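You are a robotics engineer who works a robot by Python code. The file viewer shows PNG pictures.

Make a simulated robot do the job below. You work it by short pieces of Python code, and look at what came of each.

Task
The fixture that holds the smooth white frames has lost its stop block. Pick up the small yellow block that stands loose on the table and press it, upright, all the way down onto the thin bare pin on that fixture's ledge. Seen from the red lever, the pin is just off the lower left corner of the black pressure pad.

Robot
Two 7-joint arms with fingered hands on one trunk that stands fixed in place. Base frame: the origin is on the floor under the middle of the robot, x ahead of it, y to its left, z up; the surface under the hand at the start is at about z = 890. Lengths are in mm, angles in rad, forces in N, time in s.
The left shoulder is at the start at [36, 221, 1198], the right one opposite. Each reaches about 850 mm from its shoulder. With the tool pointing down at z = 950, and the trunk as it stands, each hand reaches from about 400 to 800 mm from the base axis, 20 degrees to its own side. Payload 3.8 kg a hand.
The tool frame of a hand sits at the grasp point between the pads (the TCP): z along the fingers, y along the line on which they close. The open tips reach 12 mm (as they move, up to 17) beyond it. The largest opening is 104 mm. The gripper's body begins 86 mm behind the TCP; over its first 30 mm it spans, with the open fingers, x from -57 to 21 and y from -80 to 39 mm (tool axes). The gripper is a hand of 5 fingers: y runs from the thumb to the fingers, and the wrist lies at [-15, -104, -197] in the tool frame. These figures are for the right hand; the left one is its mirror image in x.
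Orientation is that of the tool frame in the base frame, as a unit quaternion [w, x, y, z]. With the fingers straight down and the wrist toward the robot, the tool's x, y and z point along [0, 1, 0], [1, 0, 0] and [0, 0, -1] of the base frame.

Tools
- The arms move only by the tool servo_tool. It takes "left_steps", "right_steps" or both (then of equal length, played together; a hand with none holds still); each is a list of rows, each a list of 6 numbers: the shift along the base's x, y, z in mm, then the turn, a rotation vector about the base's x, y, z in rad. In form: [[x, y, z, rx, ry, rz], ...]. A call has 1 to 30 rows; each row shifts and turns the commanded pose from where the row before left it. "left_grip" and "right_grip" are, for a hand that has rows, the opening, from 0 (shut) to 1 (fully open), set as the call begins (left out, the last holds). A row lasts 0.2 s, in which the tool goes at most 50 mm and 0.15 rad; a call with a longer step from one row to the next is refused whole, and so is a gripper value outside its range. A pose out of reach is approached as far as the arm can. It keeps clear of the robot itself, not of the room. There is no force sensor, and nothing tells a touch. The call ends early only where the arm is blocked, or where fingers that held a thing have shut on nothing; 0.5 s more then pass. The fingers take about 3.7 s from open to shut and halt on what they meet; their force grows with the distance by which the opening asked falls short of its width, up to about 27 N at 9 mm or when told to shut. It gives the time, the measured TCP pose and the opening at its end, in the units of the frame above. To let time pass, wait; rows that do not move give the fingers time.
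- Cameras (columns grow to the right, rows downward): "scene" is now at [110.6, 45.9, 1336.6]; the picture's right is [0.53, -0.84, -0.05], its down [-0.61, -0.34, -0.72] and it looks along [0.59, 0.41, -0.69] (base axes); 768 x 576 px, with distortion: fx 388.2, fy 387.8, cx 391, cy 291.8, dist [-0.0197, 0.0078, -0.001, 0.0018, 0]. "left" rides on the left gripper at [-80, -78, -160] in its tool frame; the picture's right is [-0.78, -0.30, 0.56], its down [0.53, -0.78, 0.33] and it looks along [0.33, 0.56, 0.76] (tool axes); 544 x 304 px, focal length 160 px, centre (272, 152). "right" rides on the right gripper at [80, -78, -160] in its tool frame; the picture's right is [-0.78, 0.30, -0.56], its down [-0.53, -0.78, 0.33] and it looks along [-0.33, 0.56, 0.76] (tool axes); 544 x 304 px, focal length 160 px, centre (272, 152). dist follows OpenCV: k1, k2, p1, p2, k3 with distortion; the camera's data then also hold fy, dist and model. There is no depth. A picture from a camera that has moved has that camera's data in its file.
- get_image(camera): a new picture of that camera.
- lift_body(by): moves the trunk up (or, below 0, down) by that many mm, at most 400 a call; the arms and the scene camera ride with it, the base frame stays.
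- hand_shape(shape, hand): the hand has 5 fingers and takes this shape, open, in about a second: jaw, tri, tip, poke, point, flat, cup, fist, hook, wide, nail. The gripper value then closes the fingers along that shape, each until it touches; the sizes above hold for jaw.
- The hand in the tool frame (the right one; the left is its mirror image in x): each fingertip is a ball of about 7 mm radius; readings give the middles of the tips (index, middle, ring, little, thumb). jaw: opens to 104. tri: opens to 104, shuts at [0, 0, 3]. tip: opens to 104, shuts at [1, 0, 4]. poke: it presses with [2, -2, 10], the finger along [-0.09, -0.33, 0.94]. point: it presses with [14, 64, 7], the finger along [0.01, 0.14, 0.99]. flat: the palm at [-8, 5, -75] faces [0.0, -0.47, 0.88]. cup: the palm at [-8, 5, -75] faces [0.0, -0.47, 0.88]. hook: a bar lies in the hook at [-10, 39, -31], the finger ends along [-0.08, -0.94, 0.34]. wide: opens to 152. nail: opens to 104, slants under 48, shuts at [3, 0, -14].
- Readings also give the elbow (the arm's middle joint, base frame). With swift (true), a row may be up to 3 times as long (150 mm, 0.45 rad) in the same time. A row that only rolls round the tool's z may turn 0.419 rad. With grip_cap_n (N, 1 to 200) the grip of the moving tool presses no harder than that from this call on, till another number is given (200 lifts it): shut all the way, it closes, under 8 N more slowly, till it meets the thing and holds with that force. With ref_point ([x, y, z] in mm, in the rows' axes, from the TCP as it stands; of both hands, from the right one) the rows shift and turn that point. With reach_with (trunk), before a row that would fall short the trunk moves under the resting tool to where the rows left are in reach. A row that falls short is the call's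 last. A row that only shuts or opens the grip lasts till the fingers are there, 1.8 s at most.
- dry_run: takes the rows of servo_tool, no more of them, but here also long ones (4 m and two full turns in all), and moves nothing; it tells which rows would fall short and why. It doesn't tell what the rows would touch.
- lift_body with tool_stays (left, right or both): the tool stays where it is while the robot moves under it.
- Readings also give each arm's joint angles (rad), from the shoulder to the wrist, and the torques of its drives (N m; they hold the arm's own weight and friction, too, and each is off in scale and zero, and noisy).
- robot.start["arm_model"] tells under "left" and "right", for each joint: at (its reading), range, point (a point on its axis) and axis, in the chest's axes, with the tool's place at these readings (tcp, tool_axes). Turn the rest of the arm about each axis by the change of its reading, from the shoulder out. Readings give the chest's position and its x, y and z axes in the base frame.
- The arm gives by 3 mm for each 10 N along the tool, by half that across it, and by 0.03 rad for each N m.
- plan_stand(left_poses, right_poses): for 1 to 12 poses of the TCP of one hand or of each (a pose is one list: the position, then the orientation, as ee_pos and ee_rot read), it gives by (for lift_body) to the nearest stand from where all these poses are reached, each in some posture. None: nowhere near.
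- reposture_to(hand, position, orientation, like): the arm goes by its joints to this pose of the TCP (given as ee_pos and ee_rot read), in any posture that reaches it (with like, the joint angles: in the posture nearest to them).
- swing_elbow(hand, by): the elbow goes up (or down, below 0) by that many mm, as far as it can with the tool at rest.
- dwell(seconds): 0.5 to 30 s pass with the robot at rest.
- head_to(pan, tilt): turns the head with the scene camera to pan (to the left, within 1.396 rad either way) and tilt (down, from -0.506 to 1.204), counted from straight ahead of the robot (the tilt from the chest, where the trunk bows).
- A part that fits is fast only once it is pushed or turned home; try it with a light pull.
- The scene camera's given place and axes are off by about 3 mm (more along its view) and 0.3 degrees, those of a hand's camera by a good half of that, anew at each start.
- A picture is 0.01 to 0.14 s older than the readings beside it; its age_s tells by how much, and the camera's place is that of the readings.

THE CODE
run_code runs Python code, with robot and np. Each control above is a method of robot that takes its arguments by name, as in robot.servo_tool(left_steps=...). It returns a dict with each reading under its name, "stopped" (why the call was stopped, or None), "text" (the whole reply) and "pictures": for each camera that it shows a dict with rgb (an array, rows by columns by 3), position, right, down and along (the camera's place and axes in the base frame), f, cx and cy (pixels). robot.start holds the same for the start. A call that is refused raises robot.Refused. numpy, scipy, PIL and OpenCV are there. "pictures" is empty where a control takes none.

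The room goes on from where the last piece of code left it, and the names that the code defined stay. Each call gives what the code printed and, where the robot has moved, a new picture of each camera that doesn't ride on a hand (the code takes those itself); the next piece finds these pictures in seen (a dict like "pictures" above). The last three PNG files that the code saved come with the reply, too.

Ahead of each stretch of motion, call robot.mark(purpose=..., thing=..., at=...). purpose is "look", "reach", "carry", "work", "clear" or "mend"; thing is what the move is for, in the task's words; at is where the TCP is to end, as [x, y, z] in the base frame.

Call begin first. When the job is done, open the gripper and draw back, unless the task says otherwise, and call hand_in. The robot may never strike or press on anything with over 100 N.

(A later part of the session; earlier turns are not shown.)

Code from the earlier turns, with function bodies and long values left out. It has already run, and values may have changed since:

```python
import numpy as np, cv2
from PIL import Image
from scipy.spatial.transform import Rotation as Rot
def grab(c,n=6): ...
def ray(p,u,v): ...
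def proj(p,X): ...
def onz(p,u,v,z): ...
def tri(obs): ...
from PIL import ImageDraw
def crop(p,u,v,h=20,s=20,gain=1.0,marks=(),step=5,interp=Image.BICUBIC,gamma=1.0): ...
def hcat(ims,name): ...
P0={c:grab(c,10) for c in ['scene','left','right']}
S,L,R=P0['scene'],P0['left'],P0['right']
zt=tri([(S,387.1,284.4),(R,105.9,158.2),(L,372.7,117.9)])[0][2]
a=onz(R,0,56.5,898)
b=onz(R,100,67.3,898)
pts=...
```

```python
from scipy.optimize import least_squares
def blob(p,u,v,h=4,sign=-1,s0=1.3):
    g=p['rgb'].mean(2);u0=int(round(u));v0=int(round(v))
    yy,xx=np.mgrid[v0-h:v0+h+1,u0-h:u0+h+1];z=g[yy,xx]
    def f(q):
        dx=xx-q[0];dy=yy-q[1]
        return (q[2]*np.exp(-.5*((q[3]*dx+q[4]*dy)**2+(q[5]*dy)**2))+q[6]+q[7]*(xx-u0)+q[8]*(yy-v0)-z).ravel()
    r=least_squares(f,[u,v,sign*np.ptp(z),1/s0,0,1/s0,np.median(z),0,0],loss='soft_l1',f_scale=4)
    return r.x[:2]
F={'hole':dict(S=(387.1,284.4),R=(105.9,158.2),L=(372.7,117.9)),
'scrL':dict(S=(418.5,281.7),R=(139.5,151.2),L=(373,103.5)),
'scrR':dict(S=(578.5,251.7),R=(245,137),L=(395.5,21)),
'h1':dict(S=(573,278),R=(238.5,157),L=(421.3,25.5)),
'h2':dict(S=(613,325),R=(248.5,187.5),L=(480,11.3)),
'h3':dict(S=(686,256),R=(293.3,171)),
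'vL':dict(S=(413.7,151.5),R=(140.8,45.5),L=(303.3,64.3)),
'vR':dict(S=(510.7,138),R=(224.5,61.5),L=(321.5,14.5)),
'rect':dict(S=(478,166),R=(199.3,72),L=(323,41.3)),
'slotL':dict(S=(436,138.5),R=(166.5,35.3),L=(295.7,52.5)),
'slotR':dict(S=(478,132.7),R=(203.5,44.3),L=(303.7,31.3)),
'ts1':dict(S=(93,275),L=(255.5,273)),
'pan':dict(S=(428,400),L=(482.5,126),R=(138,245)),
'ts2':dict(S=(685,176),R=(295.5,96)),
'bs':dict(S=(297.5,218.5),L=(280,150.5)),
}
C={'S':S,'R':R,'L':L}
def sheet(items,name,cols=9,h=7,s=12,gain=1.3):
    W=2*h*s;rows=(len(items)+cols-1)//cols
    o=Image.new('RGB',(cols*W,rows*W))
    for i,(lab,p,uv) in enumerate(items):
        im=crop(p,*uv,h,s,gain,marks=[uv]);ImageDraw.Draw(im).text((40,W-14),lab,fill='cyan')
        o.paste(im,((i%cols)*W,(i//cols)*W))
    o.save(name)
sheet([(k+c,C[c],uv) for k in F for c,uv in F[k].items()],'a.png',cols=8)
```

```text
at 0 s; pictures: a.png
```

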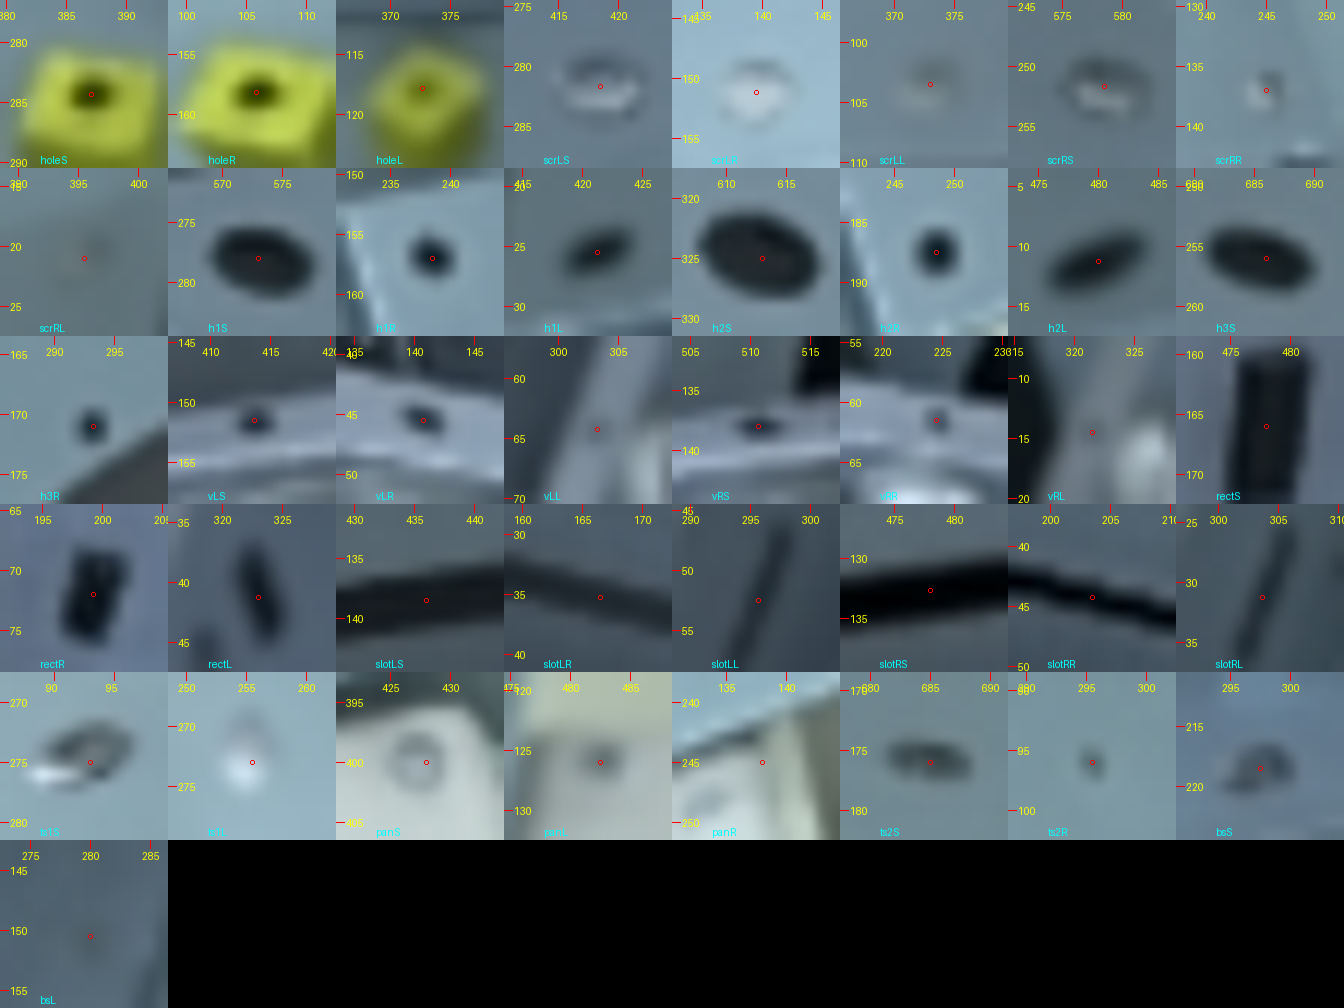

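```python
def cent(p,u,v,hx,hy,fr=0.4):
    g=p['rgb'].mean(2);u0=int(round(u));v0=int(round(v))
    sub=g[v0-hy:v0+hy+1,u0-hx:u0+hx+1]
    k=8
    up=cv2.resize(sub,None,fx=k,fy=k,interpolation=cv2.INTER_CUBIC)
    bg=np.median(np.r_[sub[0],sub[-1],sub[:,0],sub[:,-1]]);lo=sub[hy-1:hy+2,hx-1:hx+2].min()
    m=(up<lo+(bg-lo)*.5).astype(np.uint8)
    n,lab,st,ce=cv2.connectedComponentsWithStats(m)
    c=np.array([(u-u0+hx+.5)*k,(v-v0+hy+.5)*k])
    i=1+np.argmin(np.linalg.norm(ce[1:]-c,axis=1))
    return (ce[i]+.5)/k-.5+[u0-hx,v0-hy]
OBS={}
for k in ['hole','h1','h2','h3','rect','slotL','slotR','vL','vR','ts2']:
    OBS[k]={}
    for c,uv in F[k].items():
        if k in('vL','vR') and c=='L': continue
        h={'hole':3,'vL':3,'vR':3,'slotL':16,'slotR':16}.get(k,9)
        if k=='h3' and c=='R':h=4
        q=cent(C[c],*uv,h if not(c=='L' and k[:4]=='slot') else 5,h) if h>3 else blob(C[c],*uv,h=2)
        OBS[k][c]=(q,0.2 if k[0]=='h' else 0.35); print(k,c,uv,q)
OBS['scrL']={'S':((418.6,281.7),.4),'R':((139.5,151.0),.4),'L':((372.9,103.6),.5)}
OBS['scrR']={'S':((578.7,251.7),.4),'R':((244.9,137),.4)}
OBS['ts1']={'S':((92.6,274.5),.4),'L':((255,272.2),.6)}
OBS['pan']={'S':((427.3,400.1),.4),'L':((482.4,125.9),.4),'R':((133.6,248.4),.5)}
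OBS['bs']={'S':((297.4,218.5),.4),'L':((279.9,150.8),.5)}
OBS['pintop']={'S':((342.8,194.8),.7),'R':((59.6,39.7),.5)}
OBS['pinbase']={'S':((343.5,202.8),.5),'R':((62.7,46.2),.5)}
OBS['ledgeC']={'S':((333.3,208.2),.5),'R':((47.3,49.7),.5)}
def corr(p,q):
    # q: shift (cam axes), rotvec (cam axes)
    M=np.stack([p['right'],p['down'],p['along']],1)
    U,_,Vt=np.linalg.svd(M);M=U@Vt
    M2=M@Rot.from_rotvec(q[3:]).as_matrix()
    o=dict(p);o['position']=p['position']+M@q[:3];o['right'],o['down'],o['along']=M2.T
    o['cx']=p['cx']-.5;o['cy']=p['cy']-.5
    return o
names=list(OBS)
X0=np.array([tri([(C[c],*o[0]) for c,o in OBS[k].items()])[0] for k in names])
sig={'S':np.array([2,2,3,.004,.004,.004]),'R':np.array([1.2,1.2,1.6,.003,.003,.003]),'L':np.array([1.2,1.2,1.6,.003,.003,.003])}
def res(x):
    r=[];cs={}
    for i,c in enumerate('SRL'):
        q=x[6*i:6*i+6];cs[c]=corr(C[c],q);r+=list(q/sig[c])
    X=dict(zip(names,x[18:].reshape(-1,3)))
    for k in names:
        for c,(uv,s) in OBS[k].items(): r+=list((proj(cs[c],X[k])-uv)/s)
    for a,b in [('h1','h2'),('h1','h3'),('vL','vR'),('scrL','scrR'),('ts1','ts2'),('slotL','slotR')]: r.append((X[a][2]-X[b][2])/.2)
    r+=list((X['pintop']-X['pinbase'])[:2]/.1)
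    return np.array(r)
sol=least_squares(res,np.r_[np.zeros(18),X0.ravel()],x_scale='jac',loss='soft_l1')
Q={c:sol.x[6*i:6*i+6] for i,c in enumerate('SRL')}
for c in Q:print(c,Q[c][:3],np.degrees(Q[c][3:]))
print('cost',sol.cost,len(sol.fun)-len(sol.x))
XX=dict(zip(names,sol.x[18:].reshape(-1,3)))
nn=np.array([1,1,0])/2**.5;tt=np.array([-1,1,0])/2**.5;FM=np.stack([nn,tt,[0,0,1]])
for k in XX:print(k,XX[k],FM@XX[k])
Cc={c:corr(C[c],Q[c]) for c in C}
pin=XX['pinbase']*[1,1,0]
def key(p):return [c for c in C if C[c] is p][0]
for k,v in pts.items():
    X,e=tri([(Cc[key(p)],u,w) for p,u,w in v]);print(k,FM@(X-pin),e)
```

```text
hole S (387.1, 284.4) [391.07 289.34]
hole R (105.9, 158.2) [113.24  19.74]
hole L (372.7, 117.9) [372.73 118.  ]
h1 S (573, 278) [573.42 278.28]
h1 R (238.5, 157) [238.54 156.96]
h1 L (421.3, 25.5) [421.39  25.54]
h2 S (613, 325) [612.89 324.77]
h2 R (248.5, 187.5) [248.63 187.58]
h2 L (480, 11.3) [479.9   11.49]
h3 S (686, 256) [685.5  256.14]
h3 R (293.3, 171) [293.22 171.11]
rect S (478, 166) [478.15 166.21]
rect R (199.3, 72) [199.24  72.17]
rect L (323, 41.3) [323.21  41.15]
slotL S (436, 138.5) [436.25 138.7 ]
slotL R (166.5, 35.3) [166.35  35.44]
slotL L (295.7, 52.5) [295.83  52.67]
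slotR S (478, 132.7) [478.23 132.96]
slotR R (203.5, 44.3) [203.35  44.41]
slotR L (303.7, 31.3) [303.89  31.52]
vL S (413.7, 151.5) [409.58 -53.87]
vL R (140.8, 45.5) [141.13  64.87]
vR S (510.7, 138) [509.23 260.35]
vR R (224.5, 61.5) [224.72  61.64]
ts2 S (685, 176) [684.96 175.79]
ts2 R (295.5, 96) [295.57  96.09]
S [  3.12  -0.14 185.58] [26.18 -8.85 -0.18]
R [-86.44   3.48  -2.26] [26.07 -0.13 12.65]
L [ -0.6  -34.49  -0.27] [  5.92 -22.79   0.43]
cost 2278.1280287440513 42
hole [ 548.22  414.41 1075.14] [ 680.68  -94.61 1075.14]
h1 [ 675.84  246.88 1065.31] [ 652.46 -303.32 1065.31]
h2 [ 624.04  195.8  1046.87] [ 579.71 -302.81 1046.87]
h3 [ 797.26  152.97 1065.43] [ 671.91 -455.58 1065.43]
rect [ 713.32  380.24 1199.63] [ 773.26 -235.52 1199.63]
slotL [ 694.48  432.07 1242.23] [ 796.59 -185.55 1242.23]
slotR [ 742.2   393.94 1242.32] [ 803.38 -246.25 1242.32]
vL [ 388.33  234.4  1298.52] [ 440.34 -108.85 1298.52]
vR [521586.19 229440.98   1298.52] [ 531056.4  -206577.86    1298.52]
ts2 [1245.42  193.27 1124.97] [1017.31 -743.98 1124.97]
scrL [ 574.89  394.72 1078.01] [ 685.62 -127.4  1078.01]
scrR [ 752.55  262.87 1078.01] [ 718.01 -346.26 1078.01]
ts1 [ 340.78  773.66 1124.95] [ 788.02  306.09 1124.95]
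pan [ 468.16  314.9  1001.56] [ 553.7  -108.37 1001.56]
bs [ 578.58  612.38 1157.55] [ 842.14   23.9  1157.55]
pintop [ 586.07  514.24 1185.17] [ 778.04  -50.79 1185.17]
pinbase [ 586.09  514.24 1176.01] [ 778.05  -50.8  1176.01]
ledgeC [ 572.18  517.79 1170.29] [ 770.73  -38.45 1170.29]
padTL [  24.03  -41.63 1275.63] [3.5, 3.5]
greyTLfront [  34.51  -32.89 1277.88] [2.93, 2.93]
greyTLback [  41.58  -31.53 1285.49] [1.97, 1.97]
padBL [  47.42  -34.85 1180.1 ] [6.16, 9.62, 13.6]
whitebarBL [  53.76    4.72 1196.13] [7.52, 12.23, 7.58]
whitebarBR [  -2.41  -11.27 1201.89] [1.59, 1.59]
whitebarTL [  27.92   -1.9  1311.43] [3.35, 3.35]
whitebarTR [  24.61  -13.49 1311.65] [2.23, 2.23]
blueTL [  42.18  -25.52 1324.74] [3.48, 3.48]
blueBL [  92.64  -22.89 1186.24] [0.1, 0.1]
plateTL [ -33.91  -61.94 1220.71] [8.43, 13.54, 9.09]
plateTLback [ -26.08  -61.11 1226.57] [9.34, 13.63, 8.78]
sideplate TL [  44.1    33.43 1284.2 ] [3.24, 3.24]
sideplate BL [  61.74   37.35 1197.24] [7.74, 9.35, 14.65]
cyl end [  45.19   29.53 1180.21] [6.7, 8.57, 13.45]
post1 [  29.    -45.25 1168.78] [6.42, 9.29, 5.5]
post2 [  24.93  -57.25 1165.06] [6.06, 9.4, 5.75]
post3 [ -17.27  -55.94 1146.61] [6.16, 10.12, 6.34]
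at 0 s; pictures: none, as the robot has not moved
```

```python
for k in ['hole','vL','vR']:
    for c in OBS[k]: OBS[k][c]=(np.array(F[k][c]),.25)
X0=np.array([tri([(C[c],*o[0]) for c,o in OBS[k].items()])[0] for k in names])
sol=least_squares(res,np.r_[np.zeros(18),X0.ravel()],x_scale='jac',loss='soft_l1')
Q={c:sol.x[6*i:6*i+6] for i,c in enumerate('SRL')}
for c in Q:print(c,Q[c][:3],np.degrees(Q[c][3:]))
print('cost',sol.cost,len(sol.fun)-len(sol.x))
XX=dict(zip(names,sol.x[18:].reshape(-1,3)))
for k in XX:print(k,XX[k],FM@XX[k])
Cc={c:corr(C[c],Q[c]) for c in C}
pin=XX['pinbase']*[1,1,0]
for k,v in pts.items():
    X,e=tri([(Cc[key(p)],u,w) for p,u,w in v]);print(k,FM@(X-pin),e)
```

```text
S [1.23 1.59 5.87] [-0.16  0.01 -0.12]
R [ 0.17 -0.07 -3.7 ] [-0.   -0.05  0.06]
L [-0.08 -0.03  0.4 ] [0.02 0.02 0.01]
cost 170.91359037454842 42
hole [472.36 303.21 918.41] [ 548.41 -119.61  918.41]
h1 [637.69  62.   908.4 ] [ 494.75 -407.07  908.4 ]
h2 [567.03  -8.87 908.41] [ 394.68 -407.22  908.41]
h3 [779.66 -80.93 908.44] [ 494.08 -608.53  908.44]
rect [ 736.87  275.57 1003.29] [ 715.9  -326.19 1003.29]
slotL [ 733.19  359.32 1038.63] [ 772.52 -264.36 1038.63]
slotR [ 789.52  302.7  1038.62] [ 772.32 -344.23 1038.62]
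vL [ 662.77  364.32 1042.21] [ 726.26 -211.03 1042.21]
vR [ 785.74  240.75 1042.2 ] [ 725.84 -385.36 1042.2 ]
ts2 [1124.31  -63.09  886.54] [ 750.39 -839.62  886.54]
scrL [519.35 273.6  899.73] [ 560.7  -173.77  899.73]
scrR [721.05  71.64 899.73] [ 560.51 -459.2   899.73]
ts1 [253.12 810.53 886.54] [752.11 394.14 886.54]
pan [346.62 163.03 882.18] [ 360.38 -129.82  882.18]
bs [564.08 580.66 898.  ] [809.45  11.72 898.  ]
pintop [640.33 518.6  928.75] [819.49 -86.08 928.75]
pinbase [640.33 518.61 911.73] [819.49 -86.07 911.73]
ledgeC [614.96 525.06 910.24] [806.12 -63.58 910.24]
padTL [ -16.12  -55.45 1076.17] [2.09, 2.09]
greyTLfront [  -0.39  -45.62 1072.09] [0.99, 0.99]
greyTLback [  12.6   -44.89 1077.02] [0.56, 0.56]
padBL [-17.86 -56.09 938.77] [1.06, 5.4, 4.43]
whitebarBL [  9.35  -4.7  951.27] [0.34, 0.65, 0.48]
whitebarBR [ 16.33 -19.75 946.64] [0.07, 0.07]
whitebarTL [  12.53   -5.06 1115.44] [1.28, 1.28]
whitebarTR [   6.08  -19.46 1118.5 ] [0.08, 0.08]
blueTL [  35.2   -38.08 1123.53] [0.82, 0.82]
blueBL [ 30.26 -39.44 920.91] [3.98, 3.98]
plateTL [ -98.15  -88.31 1038.52] [0.91, 0.8, 0.29]
plateTLback [ -84.57  -88.73 1040.66] [0.21, 0.62, 0.42]
sideplate TL [  25.01   39.53 1070.59] [1.12, 1.12]
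sideplate BL [ 26.53  39.58 946.37] [0.51, 0.67, 0.67]
cyl end [ -8.18  32.08 937.57] [1.31, 0.69, 0.87]
post1 [-48.82 -67.48 936.16] [0.37, 1.27, 1.03]
post2 [-58.46 -82.81 934.79] [0.48, 0.54, 0.19]
post3 [-121.67  -74.56  938.79] [1.5, 0.91, 1.51]
at 0 s; pictures: none, as the robot has not moved
```

```python
print(sol.status,sol.nfev,sol.message)
for k in names:
    print(k,[(c,np.round(proj(Cc[c],XX[k])-o[0],2)) for c,o in OBS[k].items()])
```

```text
2 45 `ftol` termination condition is satisfied.
hole [('S', array([ 0.05, -0.02])), ('R', array([-0.02,  0.03])), ('L', array([-0.02,  0.04]))]
h1 [('S', array([-0.06, -0.09])), ('R', array([0.03, 0.03])), ('L', array([ 0.08, -0.04]))]
h2 [('S', array([-0.03,  0.04])), ('R', array([0.1 , 0.08])), ('L', array([-0.07, -0.04]))]
h3 [('S', array([0.08, 0.1 ])), ('R', array([ -9.02, -23.89]))]
rect [('S', array([ 0.12, -0.03])), ('R', array([-0.12, -0.05])), ('L', array([0.06, 0.09]))]
slotL [('S', array([-0.27, -0.01])), ('R', array([0.41, 0.05])), ('L', array([-0.  ,  0.13]))]
slotR [('S', array([-0.14, -0.1 ])), ('R', array([0.12, 0.01])), ('L', array([ 0.11, -0.02]))]
vL [('S', array([0.25, 0.14])), ('R', array([-0.14, -0.11]))]
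vR [('S', array([-0.05, -0.07])), ('R', array([0.04, 0.08]))]
ts2 [('S', array([-0.08, -0.03])), ('R', array([0.25, 0.11]))]
scrL [('S', array([ 0.01, -0.02])), ('R', array([0.02, 0.11])), ('L', array([-0.14,  0.03]))]
scrR [('S', array([-0.1 , -0.01])), ('R', array([0.24, 0.06]))]
ts1 [('S', array([0.01, 0.06])), ('L', array([-0.14, -0.04]))]
pan [('S', array([0.15, 0.  ])), ('L', array([0.  , 0.04])), ('R', array([-0.28, -0.06]))]
bs [('S', array([-0.03,  0.03])), ('L', array([-0.03, -0.11]))]
pintop [('S', array([-0.41,  0.35])), ('R', array([-0.13, -0.07]))]
pinbase [('S', array([-0.03, -0.3 ])), ('R', array([0.3 , 0.16]))]
ledgeC [('S', array([0.14, 0.07])), ('R', array([-0.07, -0.05]))]
at 0 s; pictures: none, as the robot has not moved
```

```python
OBS['h3']['S']=(cent(S,737,298,10,8),.2);print(OBS['h3'])
X0=np.array([tri([(C[c],*o[0]) for c,o in OBS[k].items()])[0] for k in names])
sol=least_squares(res,np.r_[np.zeros(18),X0.ravel()],x_scale='jac')
Q={c:sol.x[6*i:6*i+6] for i,c in enumerate('SRL')}
for c in Q:print(c,Q[c][:3],np.degrees(Q[c][3:]))
print('cost',sol.cost,len(sol.fun)-len(sol.x))
XX=dict(zip(names,sol.x[18:].reshape(-1,3)))
for k in XX:print(k,XX[k],FM@XX[k])
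Cc={c:corr(C[c],Q[c]) for c in C}
pin=XX['pinbase']*[1,1,0]
for k,v in pts.items():
    X,e=tri([(Cc[key(p)],u,w) for p,u,w in v]);print(k,FM@(X-pin),e)
print('block bottom',tri([(Cc['S'],391.5,302.3),(Cc['R'],112.3,166.6)]))
print('rod end',FM@(tri([(Cc['S'],428,189),(Cc['R'],151,90),(Cc['L'],337,65)])[0]-pin))
def ori(yaz,th):
    a=np.radians(yaz);t=np.radians(th)
    y=np.array([np.cos(a),np.sin(a),0]);h=np.array([np.sin(a),-np.cos(a),0])
    z=h*np.cos(t)-np.array([0,0,1])*np.sin(t)
    return Rot.from_matrix(np.stack([np.cross(y,z),y,z],1))
def q2R(q):return Rot.from_quat([q[1],q[2],q[3],q[0]])
def R2q(r):q=r.as_quat();return [float(q[3]),float(q[0]),float(q[1]),float(q[2])]
p0=np.array(robot.start['left_ee_pos']);R0=q2R(robot.start['left_ee_rot'])
def rows_to(p,r,way):
    out=[]
    for p2,r2 in way:
        out.append([float(x) for x in np.r_[np.array(p2)-p,(r2*r.inv()).as_rotvec()]]);p=np.array(p2,float);r=r2
    return out
for th in [45,55]:
  for az in [105,120,135]:
    r=robot.dry_run(left_steps=rows_to(p0,R0,[([472,303,980],ori(20,th)),([472,303,912],ori(20,th)),([472,330,990],ori(30,th)),([590,470,980],ori(az,th)),([638,516,970],ori(az,th)),([638,516,935],ori(az,th))]))
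    print(th,az,r['text'])
```

```text
{'S': (array([737.11, 297.72]), 0.2), 'R': (array([293.22, 171.11]), 0.2)}
S [2.17 2.48 5.49] [-0.18  0.01 -0.12]
R [ 0.39 -0.22 -3.06] [-0.02  0.02  0.08]
L [-0.08  0.    0.83] [0.   0.   0.01]
cost 9.887833529780032 42
hole [473.57 303.07 916.01] [ 549.17 -120.57  916.01]
h1 [639.81  60.73 905.76] [ 495.36 -409.47  905.76]
h2 [568.8  -10.46 905.8 ] [ 394.8 -409.6  905.8]
h3 [ 712.02 -153.94  905.76] [ 394.62 -612.33  905.76]
rect [ 739.43  275.33 1001.15] [ 717.54 -328.17 1001.15]
slotL [ 735.61  359.5  1036.69] [ 774.36 -265.95 1036.69]
slotR [ 792.3   302.59 1036.68] [ 774.2  -346.28 1036.68]
vL [ 665.01  364.61 1040.2 ] [ 728.05 -212.42 1040.2 ]
vR [ 788.65  240.39 1040.19] [ 727.64 -387.68 1040.19]
ts2 [1128.47  -64.9   883.93] [ 752.06 -843.84  883.93]
scrL [520.78 273.31 897.24] [ 561.51 -174.99  897.24]
scrR [723.35  70.43 897.24] [ 561.29 -461.69  897.24]
ts1 [253.31 812.75 883.93] [753.82 395.59 883.93]
pan [347.24 162.27 879.7 ] [ 360.28 -130.8   879.7 ]
bs [565.84 581.94 895.29] [811.61  11.39 895.29]
pintop [642.63 519.58 926.03] [821.8  -87.01 926.03]
pinbase [642.62 519.58 908.9 ] [821.8 -87.  908.9]
ledgeC [617.16 526.08 907.41] [808.39 -64.4  907.41]
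padTL [ -16.42  -55.61 1074.4 ] [2.06, 2.06]
greyTLfront [  -0.6   -45.73 1070.29] [0.95, 0.95]
greyTLback [  12.47  -45.   1075.24] [0.61, 0.61]
padBL [-18.01 -56.32 936.2 ] [1.08, 5.43, 4.47]
whitebarBL [  9.38  -4.69 948.72] [0.39, 0.63, 0.48]
whitebarBR [ 16.44 -19.81 944.02] [0.15, 0.15]
whitebarTL [  12.4    -4.99 1113.85] [1.24, 1.24]
whitebarTR [   5.89  -19.46 1116.94] [0.13, 0.13]
blueTL [  35.17  -38.17 1121.98] [0.77, 0.77]
blueBL [ 30.29 -39.52 918.32] [4.02, 4.02]
plateTL [ -98.88  -88.6  1036.62] [0.93, 0.8, 0.29]
plateTLback [ -85.22  -89.03 1038.76] [0.23, 0.63, 0.41]
sideplate TL [  25.     39.81 1068.75] [1.08, 1.08]
sideplate BL [ 26.7   39.81 943.74] [0.6, 0.68, 0.76]
cyl end [ -8.24  32.29 934.94] [1.38, 0.69, 0.91]
post1 [-49.16 -67.76 933.6 ] [0.3, 1.25, 1.04]
post2 [-58.86 -83.16 932.24] [0.43, 0.48, 0.19]
post3 [-122.44  -74.83  936.35] [1.51, 0.96, 1.52]
block bottom (array([468.74, 293.44, 884.94]), [0.14, 0.14])
rod end [-179.74 -125.86 1016.77]
45 105 every row is in reach
left fingertips at the last pose, as now bent (base frame): [[629.0, 573.0, 938.0], [618.0, 571.0, 925.0], [603.0, 568.0, 916.0], [581.0, 559.0, 919.0], [655.0, 459.0, 934.0]]
45 120 every row is in reach
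left fingertips at the last pose, as now bent (base frame): [[615.0, 569.0, 938.0], [604.0, 564.0, 925.0], [591.0, 557.0, 916.0], [572.0, 543.0, 919.0], [669.0, 465.0, 934.0]]
45 135 every row is in reach
left fingertips at the last pose, as now bent (base frame): [[602.0, 561.0, 938.0], [593.0, 553.0, 925.0], [582.0, 544.0, 916.0], [567.0, 525.0, 919.0], [681.0, 475.0, 934.0]]
55 105 every row is in reach
left fingertips at the last pose, as now bent (base frame): [[629.0, 573.0, 937.0], [616.0, 570.0, 926.0], [600.0, 567.0, 920.0], [579.0, 558.0, 927.0], [655.0, 459.0, 934.0]]
55 120 every row is in reach
left fingertips at the last pose, as now bent (base frame): [[615.0, 569.0, 937.0], [603.0, 563.0, 926.0], [588.0, 556.0, 920.0], [570.0, 542.0, 927.0], [669.0, 465.0, 934.0]]
55 135 every row is in reach
left fingertips at the last pose, as now bent (base frame): [[602.0, 561.0, 937.0], [592.0, 552.0, 926.0], [579.0, 541.0, 920.0], [565.0, 523.0, 927.0], [681.0, 474.0, 934.0]]
at 0 s; pictures: scene
```

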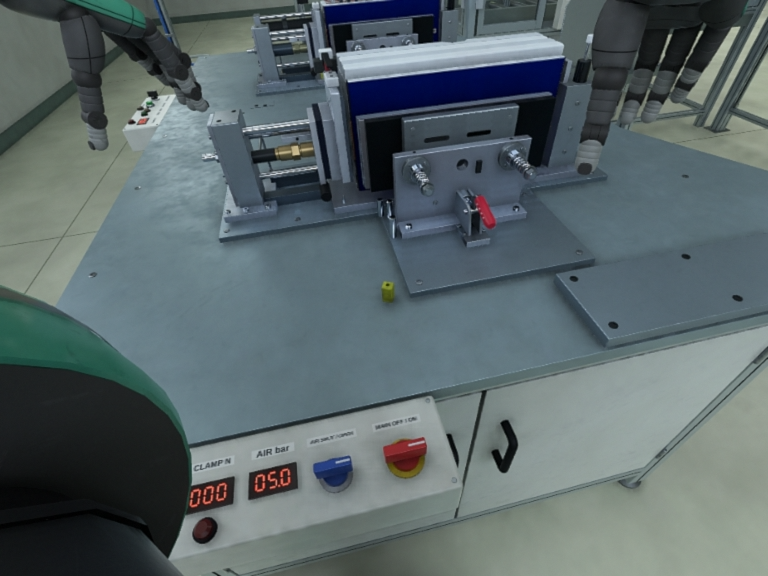

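```python
robot.mark(purpose='reach',thing='small yellow block',at=[473,303,912])
r=robot.hand_shape(shape='tip',hand='left');print(r['text'])
last=r
A={c:grab(c,6) for c in ['scene','left']}
crop(A['scene'],130,110,120,4,1.5,step=20).save('a.png')
Image.fromarray(A['left']['rgb'].astype(np.uint8)).resize((1088,608),Image.BICUBIC).save('l.png')
```

```text
time_s: 0.9
left_ee_pos: [330.2, 494.5, 1189.7]
left_ee_rot: [-0.001, 0.707, 0.707, 0.0]
left_grip_width: 103.6
left_shape: tip
left_fingertips: [[-0.6, 57.3, 2.9], [9.8, -3.4, -42.6], [24.6, -8.2, -50.1], [36.6, -8.2, -55.7], [0.3, -59.0, 1.4]]
left_joint angles: [-0.143, 1.22, 1.147, 1.97, 1.452, -1.873, 0.08]
left_joint torques: [5.01, 11.66, 4.79, 1.2, -0.03, 0.88, -0.07]
left_elbow: [28.3, 509.0, 1120.4]
right_ee_pos: [482.6, 75.5, 1193.8]
right_ee_rot: [0.0, 0.707, 0.707, 0.001]
right_grip_width: 104.1
right_shape: jaw
right_fingertips: [[5.7, 58.4, 3.3], [-10.5, 58.7, 3.8], [-27.6, 59.3, -0.5], [-42.9, 57.0, -19.2], [-0.5, -58.8, 2.2]]
right_joint angles: [1.925, 0.178, -1.299, 1.562, -1.953, 1.754, -1.847]
right_joint torques: [14.01, 0.59, 7.4, -1.65, -0.78, -0.21, 0.07]
right_elbow: [314.5, -244.2, 1285.1]
trunk travel left (down, up): [-273.0, 183.0]
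chest position: [-3.1, 0.6, 1201.3]
chest axes: [[0.996, 0.0, -0.0895], [0.0, 1.0, -0.0001], [0.0895, 0.0001, 0.996]]
head pan, tilt: [0.565, 0.693]
at 1 s; pictures: scene, a.png, l.png
```

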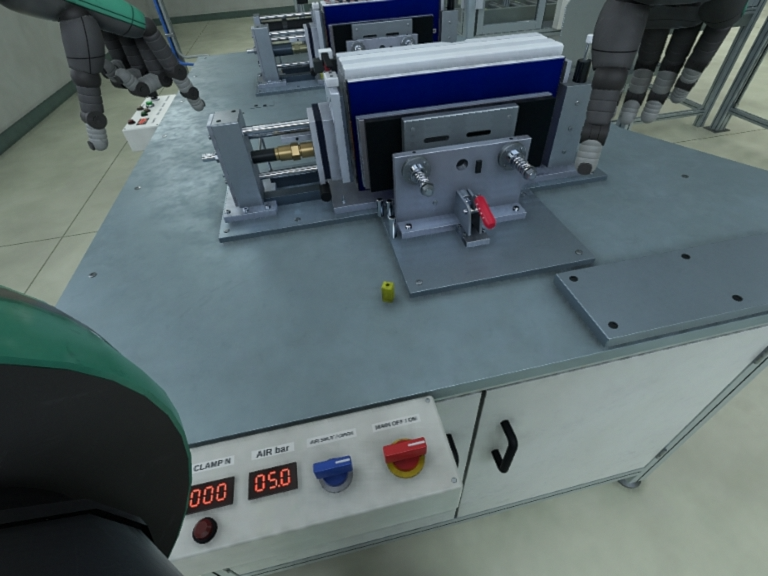

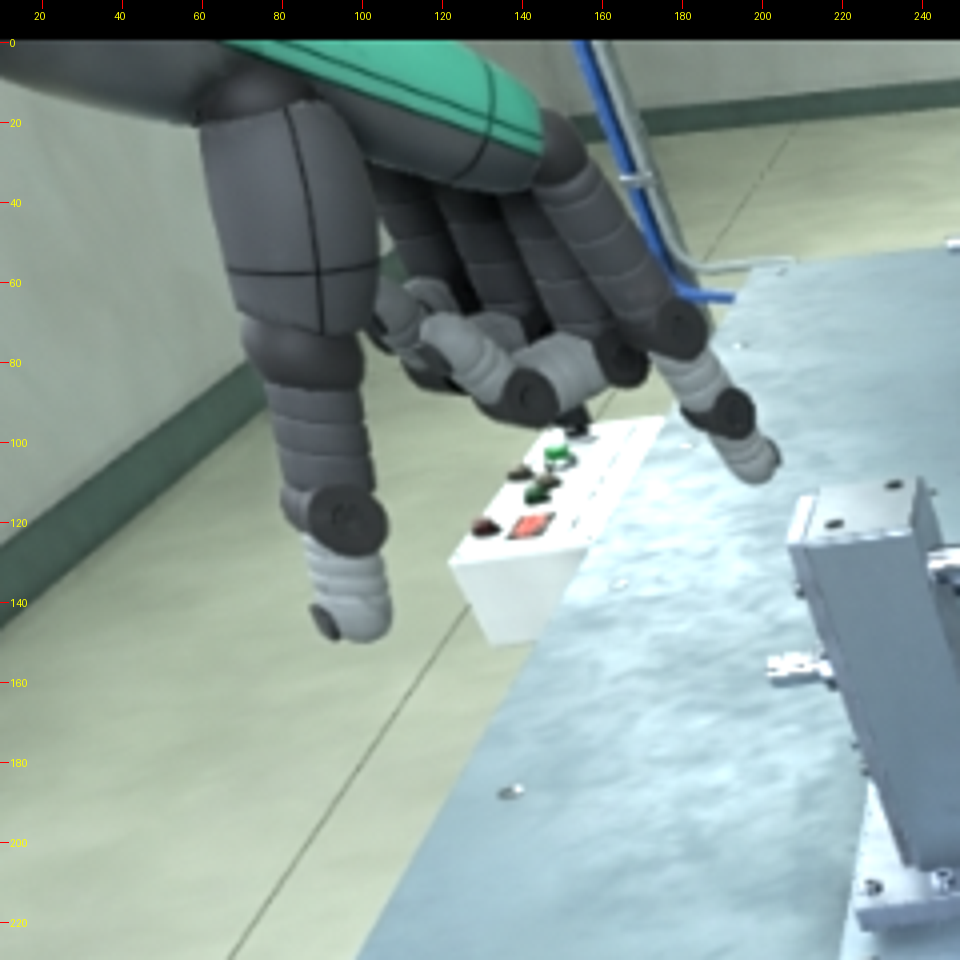

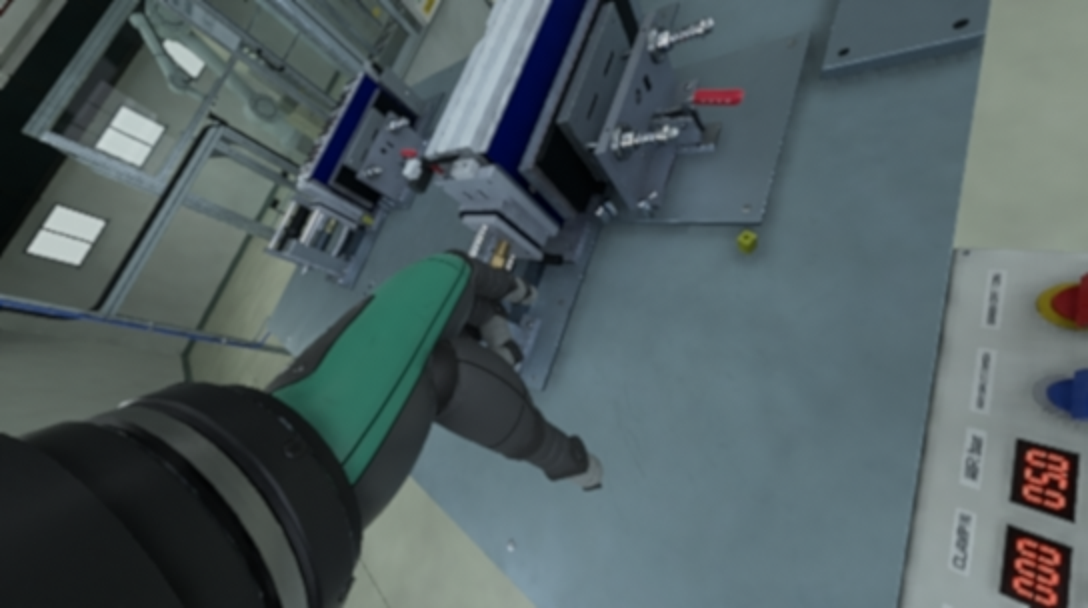

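```python
from scipy.ndimage import gaussian_filter
def polycov(pts,u0,v0,W,H,ss=4):
    # soft coverage of a convex polygon
    pts=np.array(pts,float)
    if np.sum(pts[:,0]*np.roll(pts[:,1],-1)-pts[:,1]*np.roll(pts[:,0],-1))<0: pts=pts[::-1]
    yy,xx=np.mgrid[0:H*ss,0:W*ss];xx=(xx+.5)/ss-.5+u0;yy=(yy+.5)/ss-.5+v0
    d=np.full(xx.shape,1e9)
    for a,b in zip(pts,np.roll(pts,-1,0)):
        e=b-a;l=np.linalg.norm(e)
        if l<1e-6: continue
        d=np.minimum(d,(e[0]*(yy-a[1])-e[1]*(xx-a[0]))/l)
    return np.clip(d*ss+.5,0,1)
def down(m,sg,ss=4):
    m=gaussian_filter(m,abs(sg)*ss,mode='nearest');return m.reshape(m.shape[0]//ss,ss,-1,ss).mean((1,3))
def block_layers(p,top,Rb,w,hh,rh,win):
    c=np.array([[1,1,0],[-1,1,0],[-1,-1,0],[1,-1,0]])*np.array([w[0],w[1],0])/2
    T=top+Rb.apply(c);B=top+Rb.apply(c-[0,0,hh])
    Tp,Bp=proj(p,T),proj(p,B)
    an=np.linspace(0,2*np.pi,16,endpoint=False)
    hole=polycov(proj(p,top+Rb.apply(np.c_[np.cos(an),np.sin(an),0*an]*rh)),*win)
    Ls=[polycov(Tp,*win)-hole,hole]
    for i in range(4):
        j=(i+1)%4;nrm=Rb.apply(c[i]+c[j])
        if nrm@(p['position']-T[i])>0: Ls.append(polycov([Tp[i],Tp[j],Bp[j],Bp[i]],*win))
    return Ls
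def fit_layers(p,Ls,win,sg,mask=None,ret=False):
    u0,v0,W,H=win
    img=p['rgb'][v0:v0+H,u0:u0+W].reshape(-1,3)
    Ls=[down(l,sg) for l in Ls];bg=1-sum(Ls)
    yy,xx=np.mgrid[-1:1:H*1j,-1:1:W*1j]
    Am=np.stack([l.ravel() for l in Ls]+[(bg*k).ravel() for k in(1,xx,yy,xx*xx,yy*yy,xx*yy)],1)
    wgt=np.ones(len(Am)) if mask is None else mask.ravel()
    co=np.linalg.lstsq(Am*wgt[:,None],img*wgt[:,None],rcond=None)[0]
    if ret: return (Am@co).reshape(H,W,3)
    e=(Am@co-img)*wgt[:,None]
    return np.c_[e.mean(1)*.6,(e[:,0]+e[:,1])/2-e[:,2]].ravel()
wins={'S':(376,276,23,31),'R':(94,149,26,23),'L':(364,113,19,18)}
def rb(x):
    Rb=Rot.from_euler('z',x[3],degrees=True)
    return np.concatenate([fit_layers(Cc[c],block_layers(Cc[c],x[:3],Rb,x[4:6],x[6],x[7],wins[c]),wins[c],x[8+i]) for i,c in enumerate('SRL')])
x0=np.r_[XX['hole'],20,16,16,30,2.7,.6,.6,.9]
def lsq(f,x0,h=0.02,**k):
    def J(x):
        f0=f(x);hs=np.broadcast_to(h,x.shape)
        return np.stack([(f(x+np.eye(len(x))[i]*hs[i])-f0)/hs[i] for i in range(len(x))],1)
    return least_squares(f,np.array(x0,float),jac=J,max_nfev=30,**k)
s=lsq(rb,x0);print(s.x,np.sqrt(np.mean(s.fun**2)))
blk=s.x.copy()
# wrist radius from silhouette
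Rl=q2R(last['left_ee_rot']);pl=np.array(last['left_ee_pos'])
w0=np.array([15,-104,-197]);ax=np.array([0,.602,.799])
for uv in [(135,193),(110,192),(80,196),(60,203),(20,214),(0,220),(178,243),(181,265),(176,290),(165,303)]:
    o,d=ray(A['left'],*uv);o=Rl.inv().apply(o-pl);d=Rl.inv().apply(d)
    ab=np.linalg.lstsq(np.c_[ax,-d],o-w0,rcond=None)[0]
    print(uv,'along',ab[0].round(),'radius',np.linalg.norm(w0+ax*ab[0]-o-d*ab[1]).round())
ims=[]
for c,uv,h in [('S',(345,188),24),('R',(60,30),24),('L',(276,116),24)]:
    mk=[proj(Cc[c],XX['pintop']),proj(Cc[c],XX['pinbase']),proj(Cc[c],XX['ledgeC'])]
    for t_ in(-4.8,-19.7):
        for z in (947,960,980,1000): mk.append(proj(Cc[c],pin+nn*12+tt*t_+[0,0,z]))
    ims.append(crop(Cc[c],*uv,h,11,1.7,marks=mk))
hcat(ims,'a.png')
```

```text
[473.48 302.95 915.09  18.35  15.18  15.53  29.61   2.48   1.35   1.15   1.32] 2.620604339643324
(135, 193) along 98.0 radius 20.0
(110, 192) along 89.0 radius 24.0
(80, 196) along 80.0 radius 27.0
(60, 203) along 75.0 radius 27.0
(20, 214) along 67.0 radius 27.0
(0, 220) along 63.0 radius 27.0
(178, 243) along 102.0 radius 14.0
(181, 265) along 95.0 radius 23.0
(176, 290) along 87.0 radius 29.0
(165, 303) along 81.0 radius 29.0
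at 1 s; pictures: a.png
```

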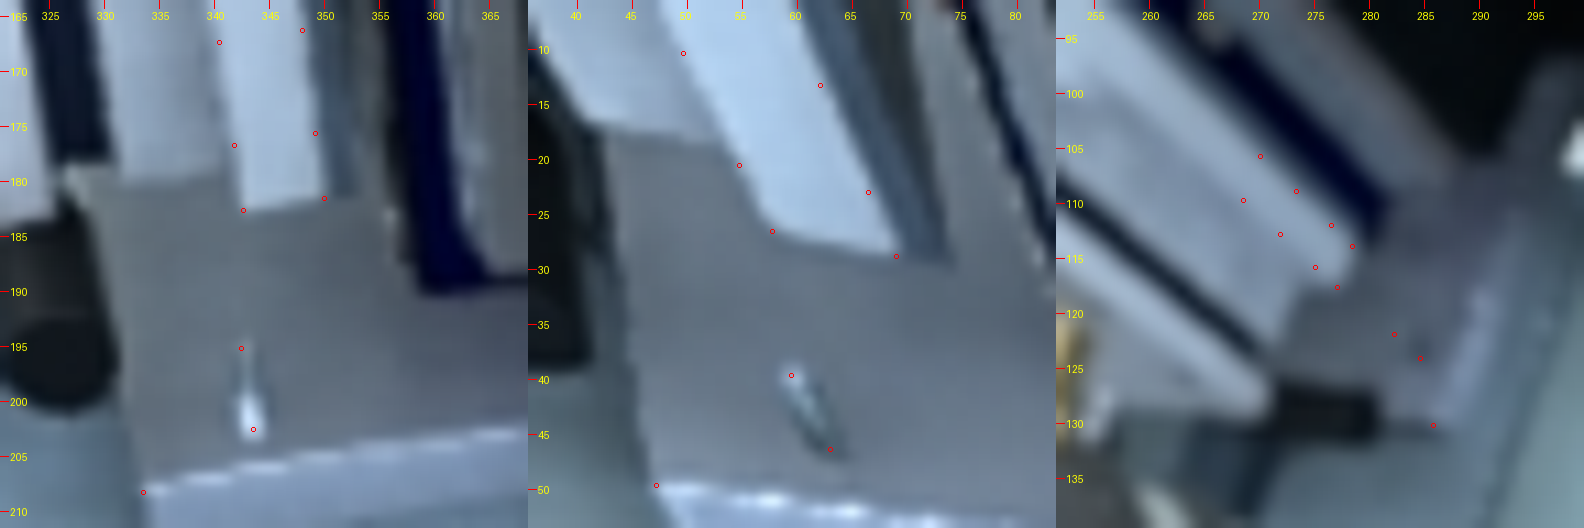

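```python
from scipy.interpolate import CubicSpline, PchipInterpolator
from scipy.spatial.transform import Slerp
cmd={'p':p0.copy(),'R':ori(0,90)}
def plan(way,vmax=38,wmax=0.11,nmin=1,start=None):
    st=start or cmd
    ps=np.array([st['p']]+[w[0] for w in way],float);Rs=Rot.concatenate([st['R']]+[w[1] for w in way])
    seg=[max(np.linalg.norm(ps[i+1]-ps[i])/vmax,(Rs[i+1]*Rs[i].inv()).magnitude()/wmax,1e-6) for i in range(len(way))]
    s=np.r_[0,np.cumsum(seg)]
    n=max(nmin,int(np.ceil(s[-1]*1.25)))
    u=np.linspace(0,1,n+1)[1:];u=u-0.5*np.sin(2*np.pi*u)/(2*np.pi)*0.8
    u=np.clip(u*s[-1],0,s[-1])
    pp=PchipInterpolator(s,ps)(u);rr=Slerp(s,Rs)(u)
    return rows_to(st['p'],st['R'],[(pp[i],rr[i]) for i in range(n)])
def go(way,grip=None,vmax=38,wmax=0.11,nmin=1,**k):
    global last
    rows=plan(way,vmax,wmax,nmin)
    if grip is not None:k['left_grip']=grip
    r=robot.servo_tool(left_steps=rows,**k);last=r
    cmd['p']=np.array(way[-1][0],float);cmd['R']=way[-1][1]
    rep(r,len(rows));return r
def rep(r,n=0):
    print('rows',n,'t',r['time_s'],'stopped',r['stopped'],'pos',r['left_ee_pos'],'err',np.array(r['left_ee_pos'])-cmd['p'],'roterr deg',np.degrees((q2R(r['left_ee_rot'])*cmd['R'].inv()).as_rotvec()))
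    print(' w',r['left_grip_width'],'tips',r['left_fingertips'][0],r['left_fingertips'][4],'\n q',r['left_joint angles'],'tau',r['left_joint torques'],'elbow',r['left_elbow'],'chest',r['chest position'])
TH=50;Rg=ori(18.5,TH)
way=[([440,345,1030],ori(15,57)),([468,319,962],Rg)]
print(robot.dry_run(left_steps=plan(way))['text'])
robot.mark(purpose='reach',thing='small yellow block',at=[473,305,911])
r=go(way,grip=0.42)
V1={c:grab(c,10) for c in ['scene','left','right']};V1['r']=r
Image.fromarray(V1['left']['rgb'].astype(np.uint8)).resize((1632,912),Image.BICUBIC).save('l.png')
Image.fromarray(V1['right']['rgb'].astype(np.uint8)).resize((1088,608),Image.BICUBIC).save('r.png')
for c in ['scene','left','right']:print(V1[c]['position'],V1[c]['along'].tolist())
```

```text
every row is in reach
left fingertips at the last pose, as now bent (base frame): [[524.0, 335.0, 960.0], [454.0, 349.0, 989.0], [444.0, 365.0, 986.0], [439.0, 375.0, 982.0], [413.0, 298.0, 961.0]]
rows 11 t 3.6 stopped None pos [467.3, 318.8, 962.8] err [-0.7 -0.2  0.8] roterr deg [ 0.15 -0.19 -0.06]
 w 41.9 tips [0.0, 27.7, 4.0] [0.5, -30.1, 3.6] 
 q [-0.223, 0.876, 0.393, 2.105, 1.166, -0.983, 0.724] tau [5.97, 7.73, 6.16, 4.76, 0.08, 1.01, -0.08] elbow [5.9, 451.4, 1017.5] chest [-2.8, -0.3, 1201.2]
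[ 110.9   45.8 1335.6] [0.5888, 0.4121, -0.6953]
[ 379.4  334.2 1136.7] [0.6046, -0.0426, -0.7953]
[ 404.8  157.  1352. ] [0.555, -0.3331, -0.7622]
at 4 s; pictures: scene, l.png, r.png
```

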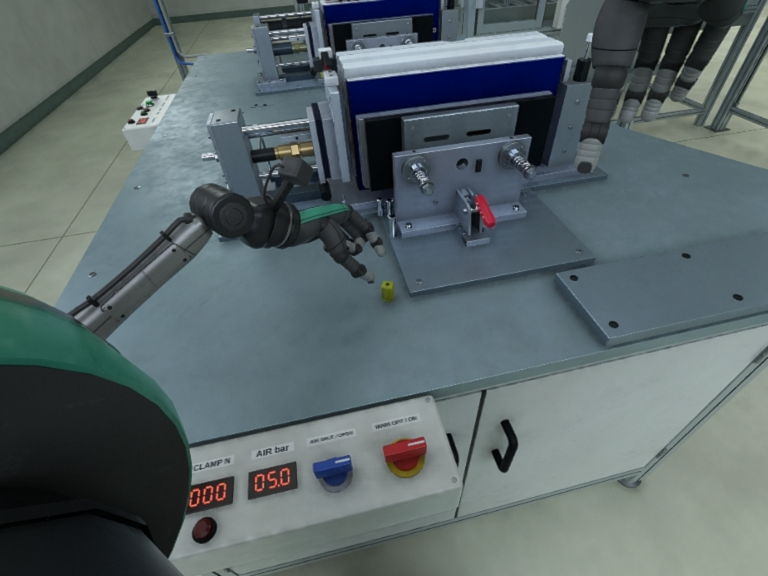

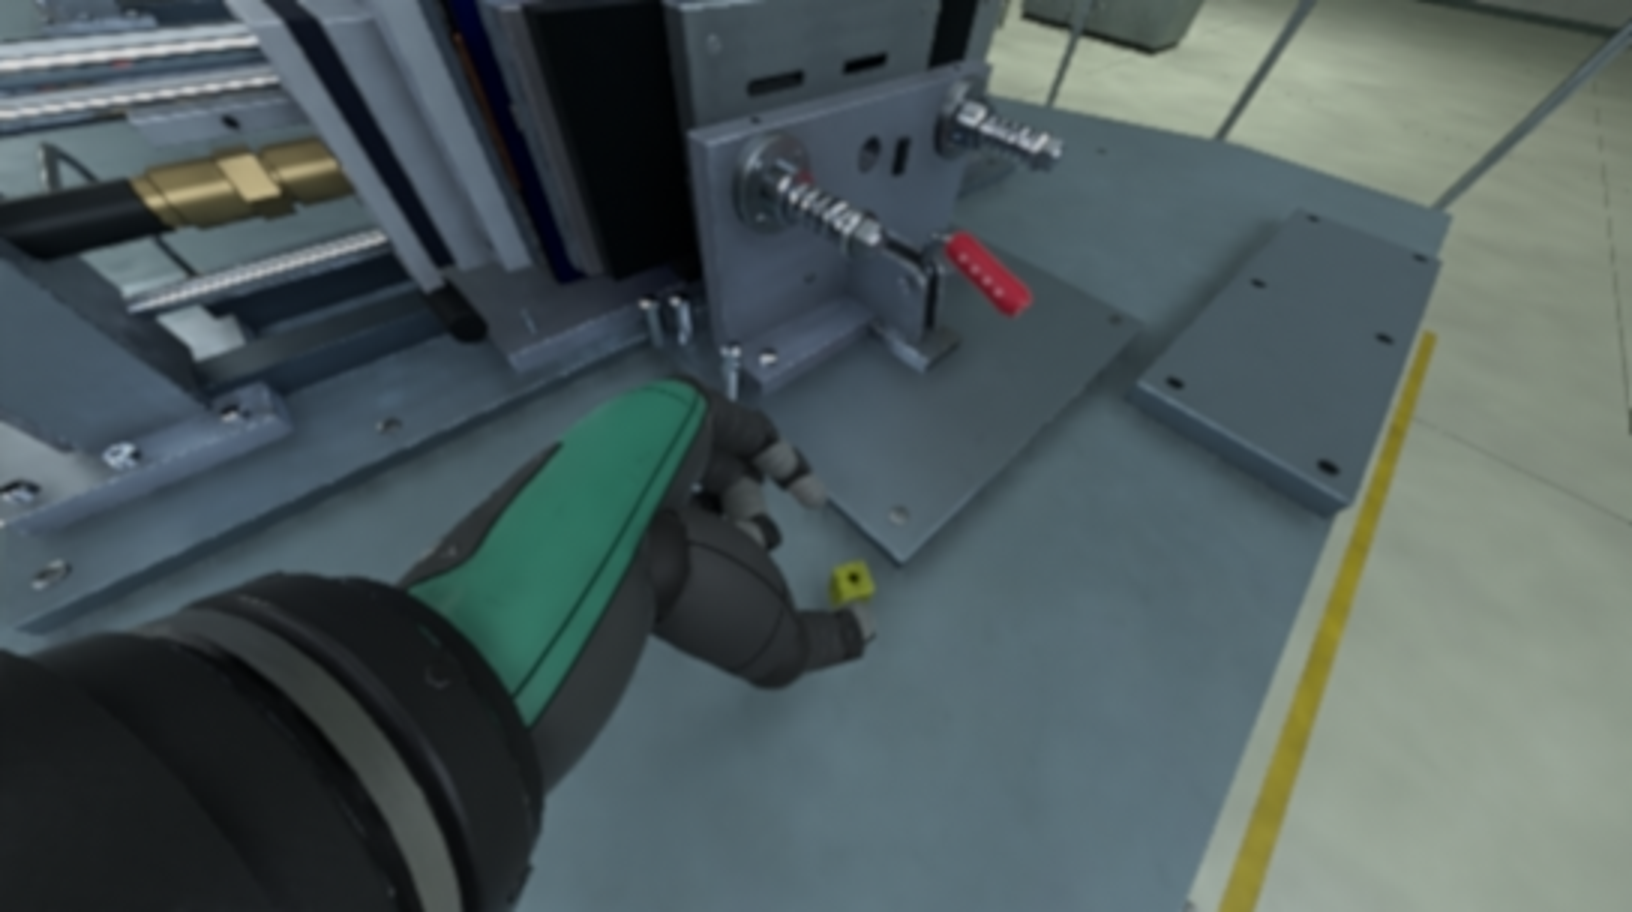

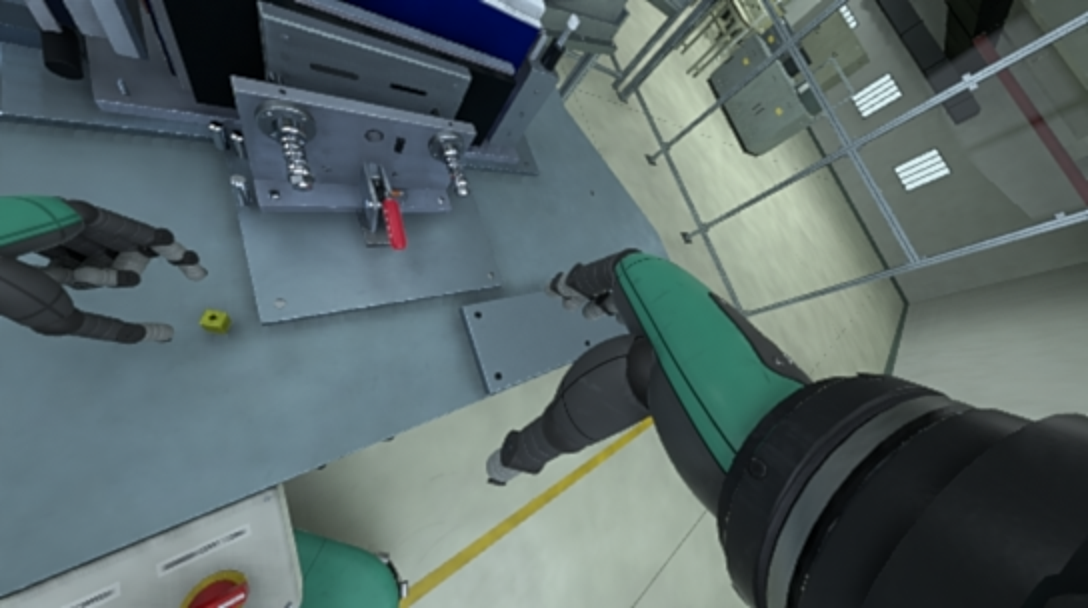

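```python
C['L1']=V1['left']
def camc(c): return corr(C[c],Q[c[0]]+QV.get(c,0))
QV={}
def tipsw(r):
    Rl=q2R(r['left_ee_rot']);return np.array(r['left_ee_pos'])+Rl.apply(np.array(r['left_fingertips']))[[0,4]]
items=[]
for k in names:
    uv=proj(camc('L1'),XX[k])
    if 8<uv[0]<536 and 8<uv[1]<296: items.append((k,C['L1'],uv));print(k,uv)
sheet(items,'a.png',cols=6,h=8,s=15,gain=1.6)
tw=tipsw(V1['r'])
items=[]
for c,k in [('scene','S'),('right','R'),('left','L')]:
    pc=dict(Cc[k]) if k!='L' else camc('L1')
    for t_ in tw: items.append((c,V1[c],proj(pc,t_)))
for t_ in tipsw(robot.start): items.append(('start',S,proj(Cc['S'],t_)))
sheet(items,'b.png',cols=4,h=14,s=12,gain=1.6)
```

```text
hole [283.75 192.58]
h1 [390.85 127.67]
h2 [441.83 155.76]
h3 [460.59 112.96]
rect [299.32  52.79]
slotL [257.97  28.57]
slotR [287.62  21.94]
vL [251.38  40.7 ]
vR [318.17  23.17]
ts2 [366.17  50.87]
scrL [298.7  171.79]
scrR [370.9  106.71]
bs [129.57 141.96]
pintop [173.78 104.4 ]
pinbase [177.21 111.32]
ledgeC [169.32 119.99]
at 4 s; pictures: a.png, b.png
```

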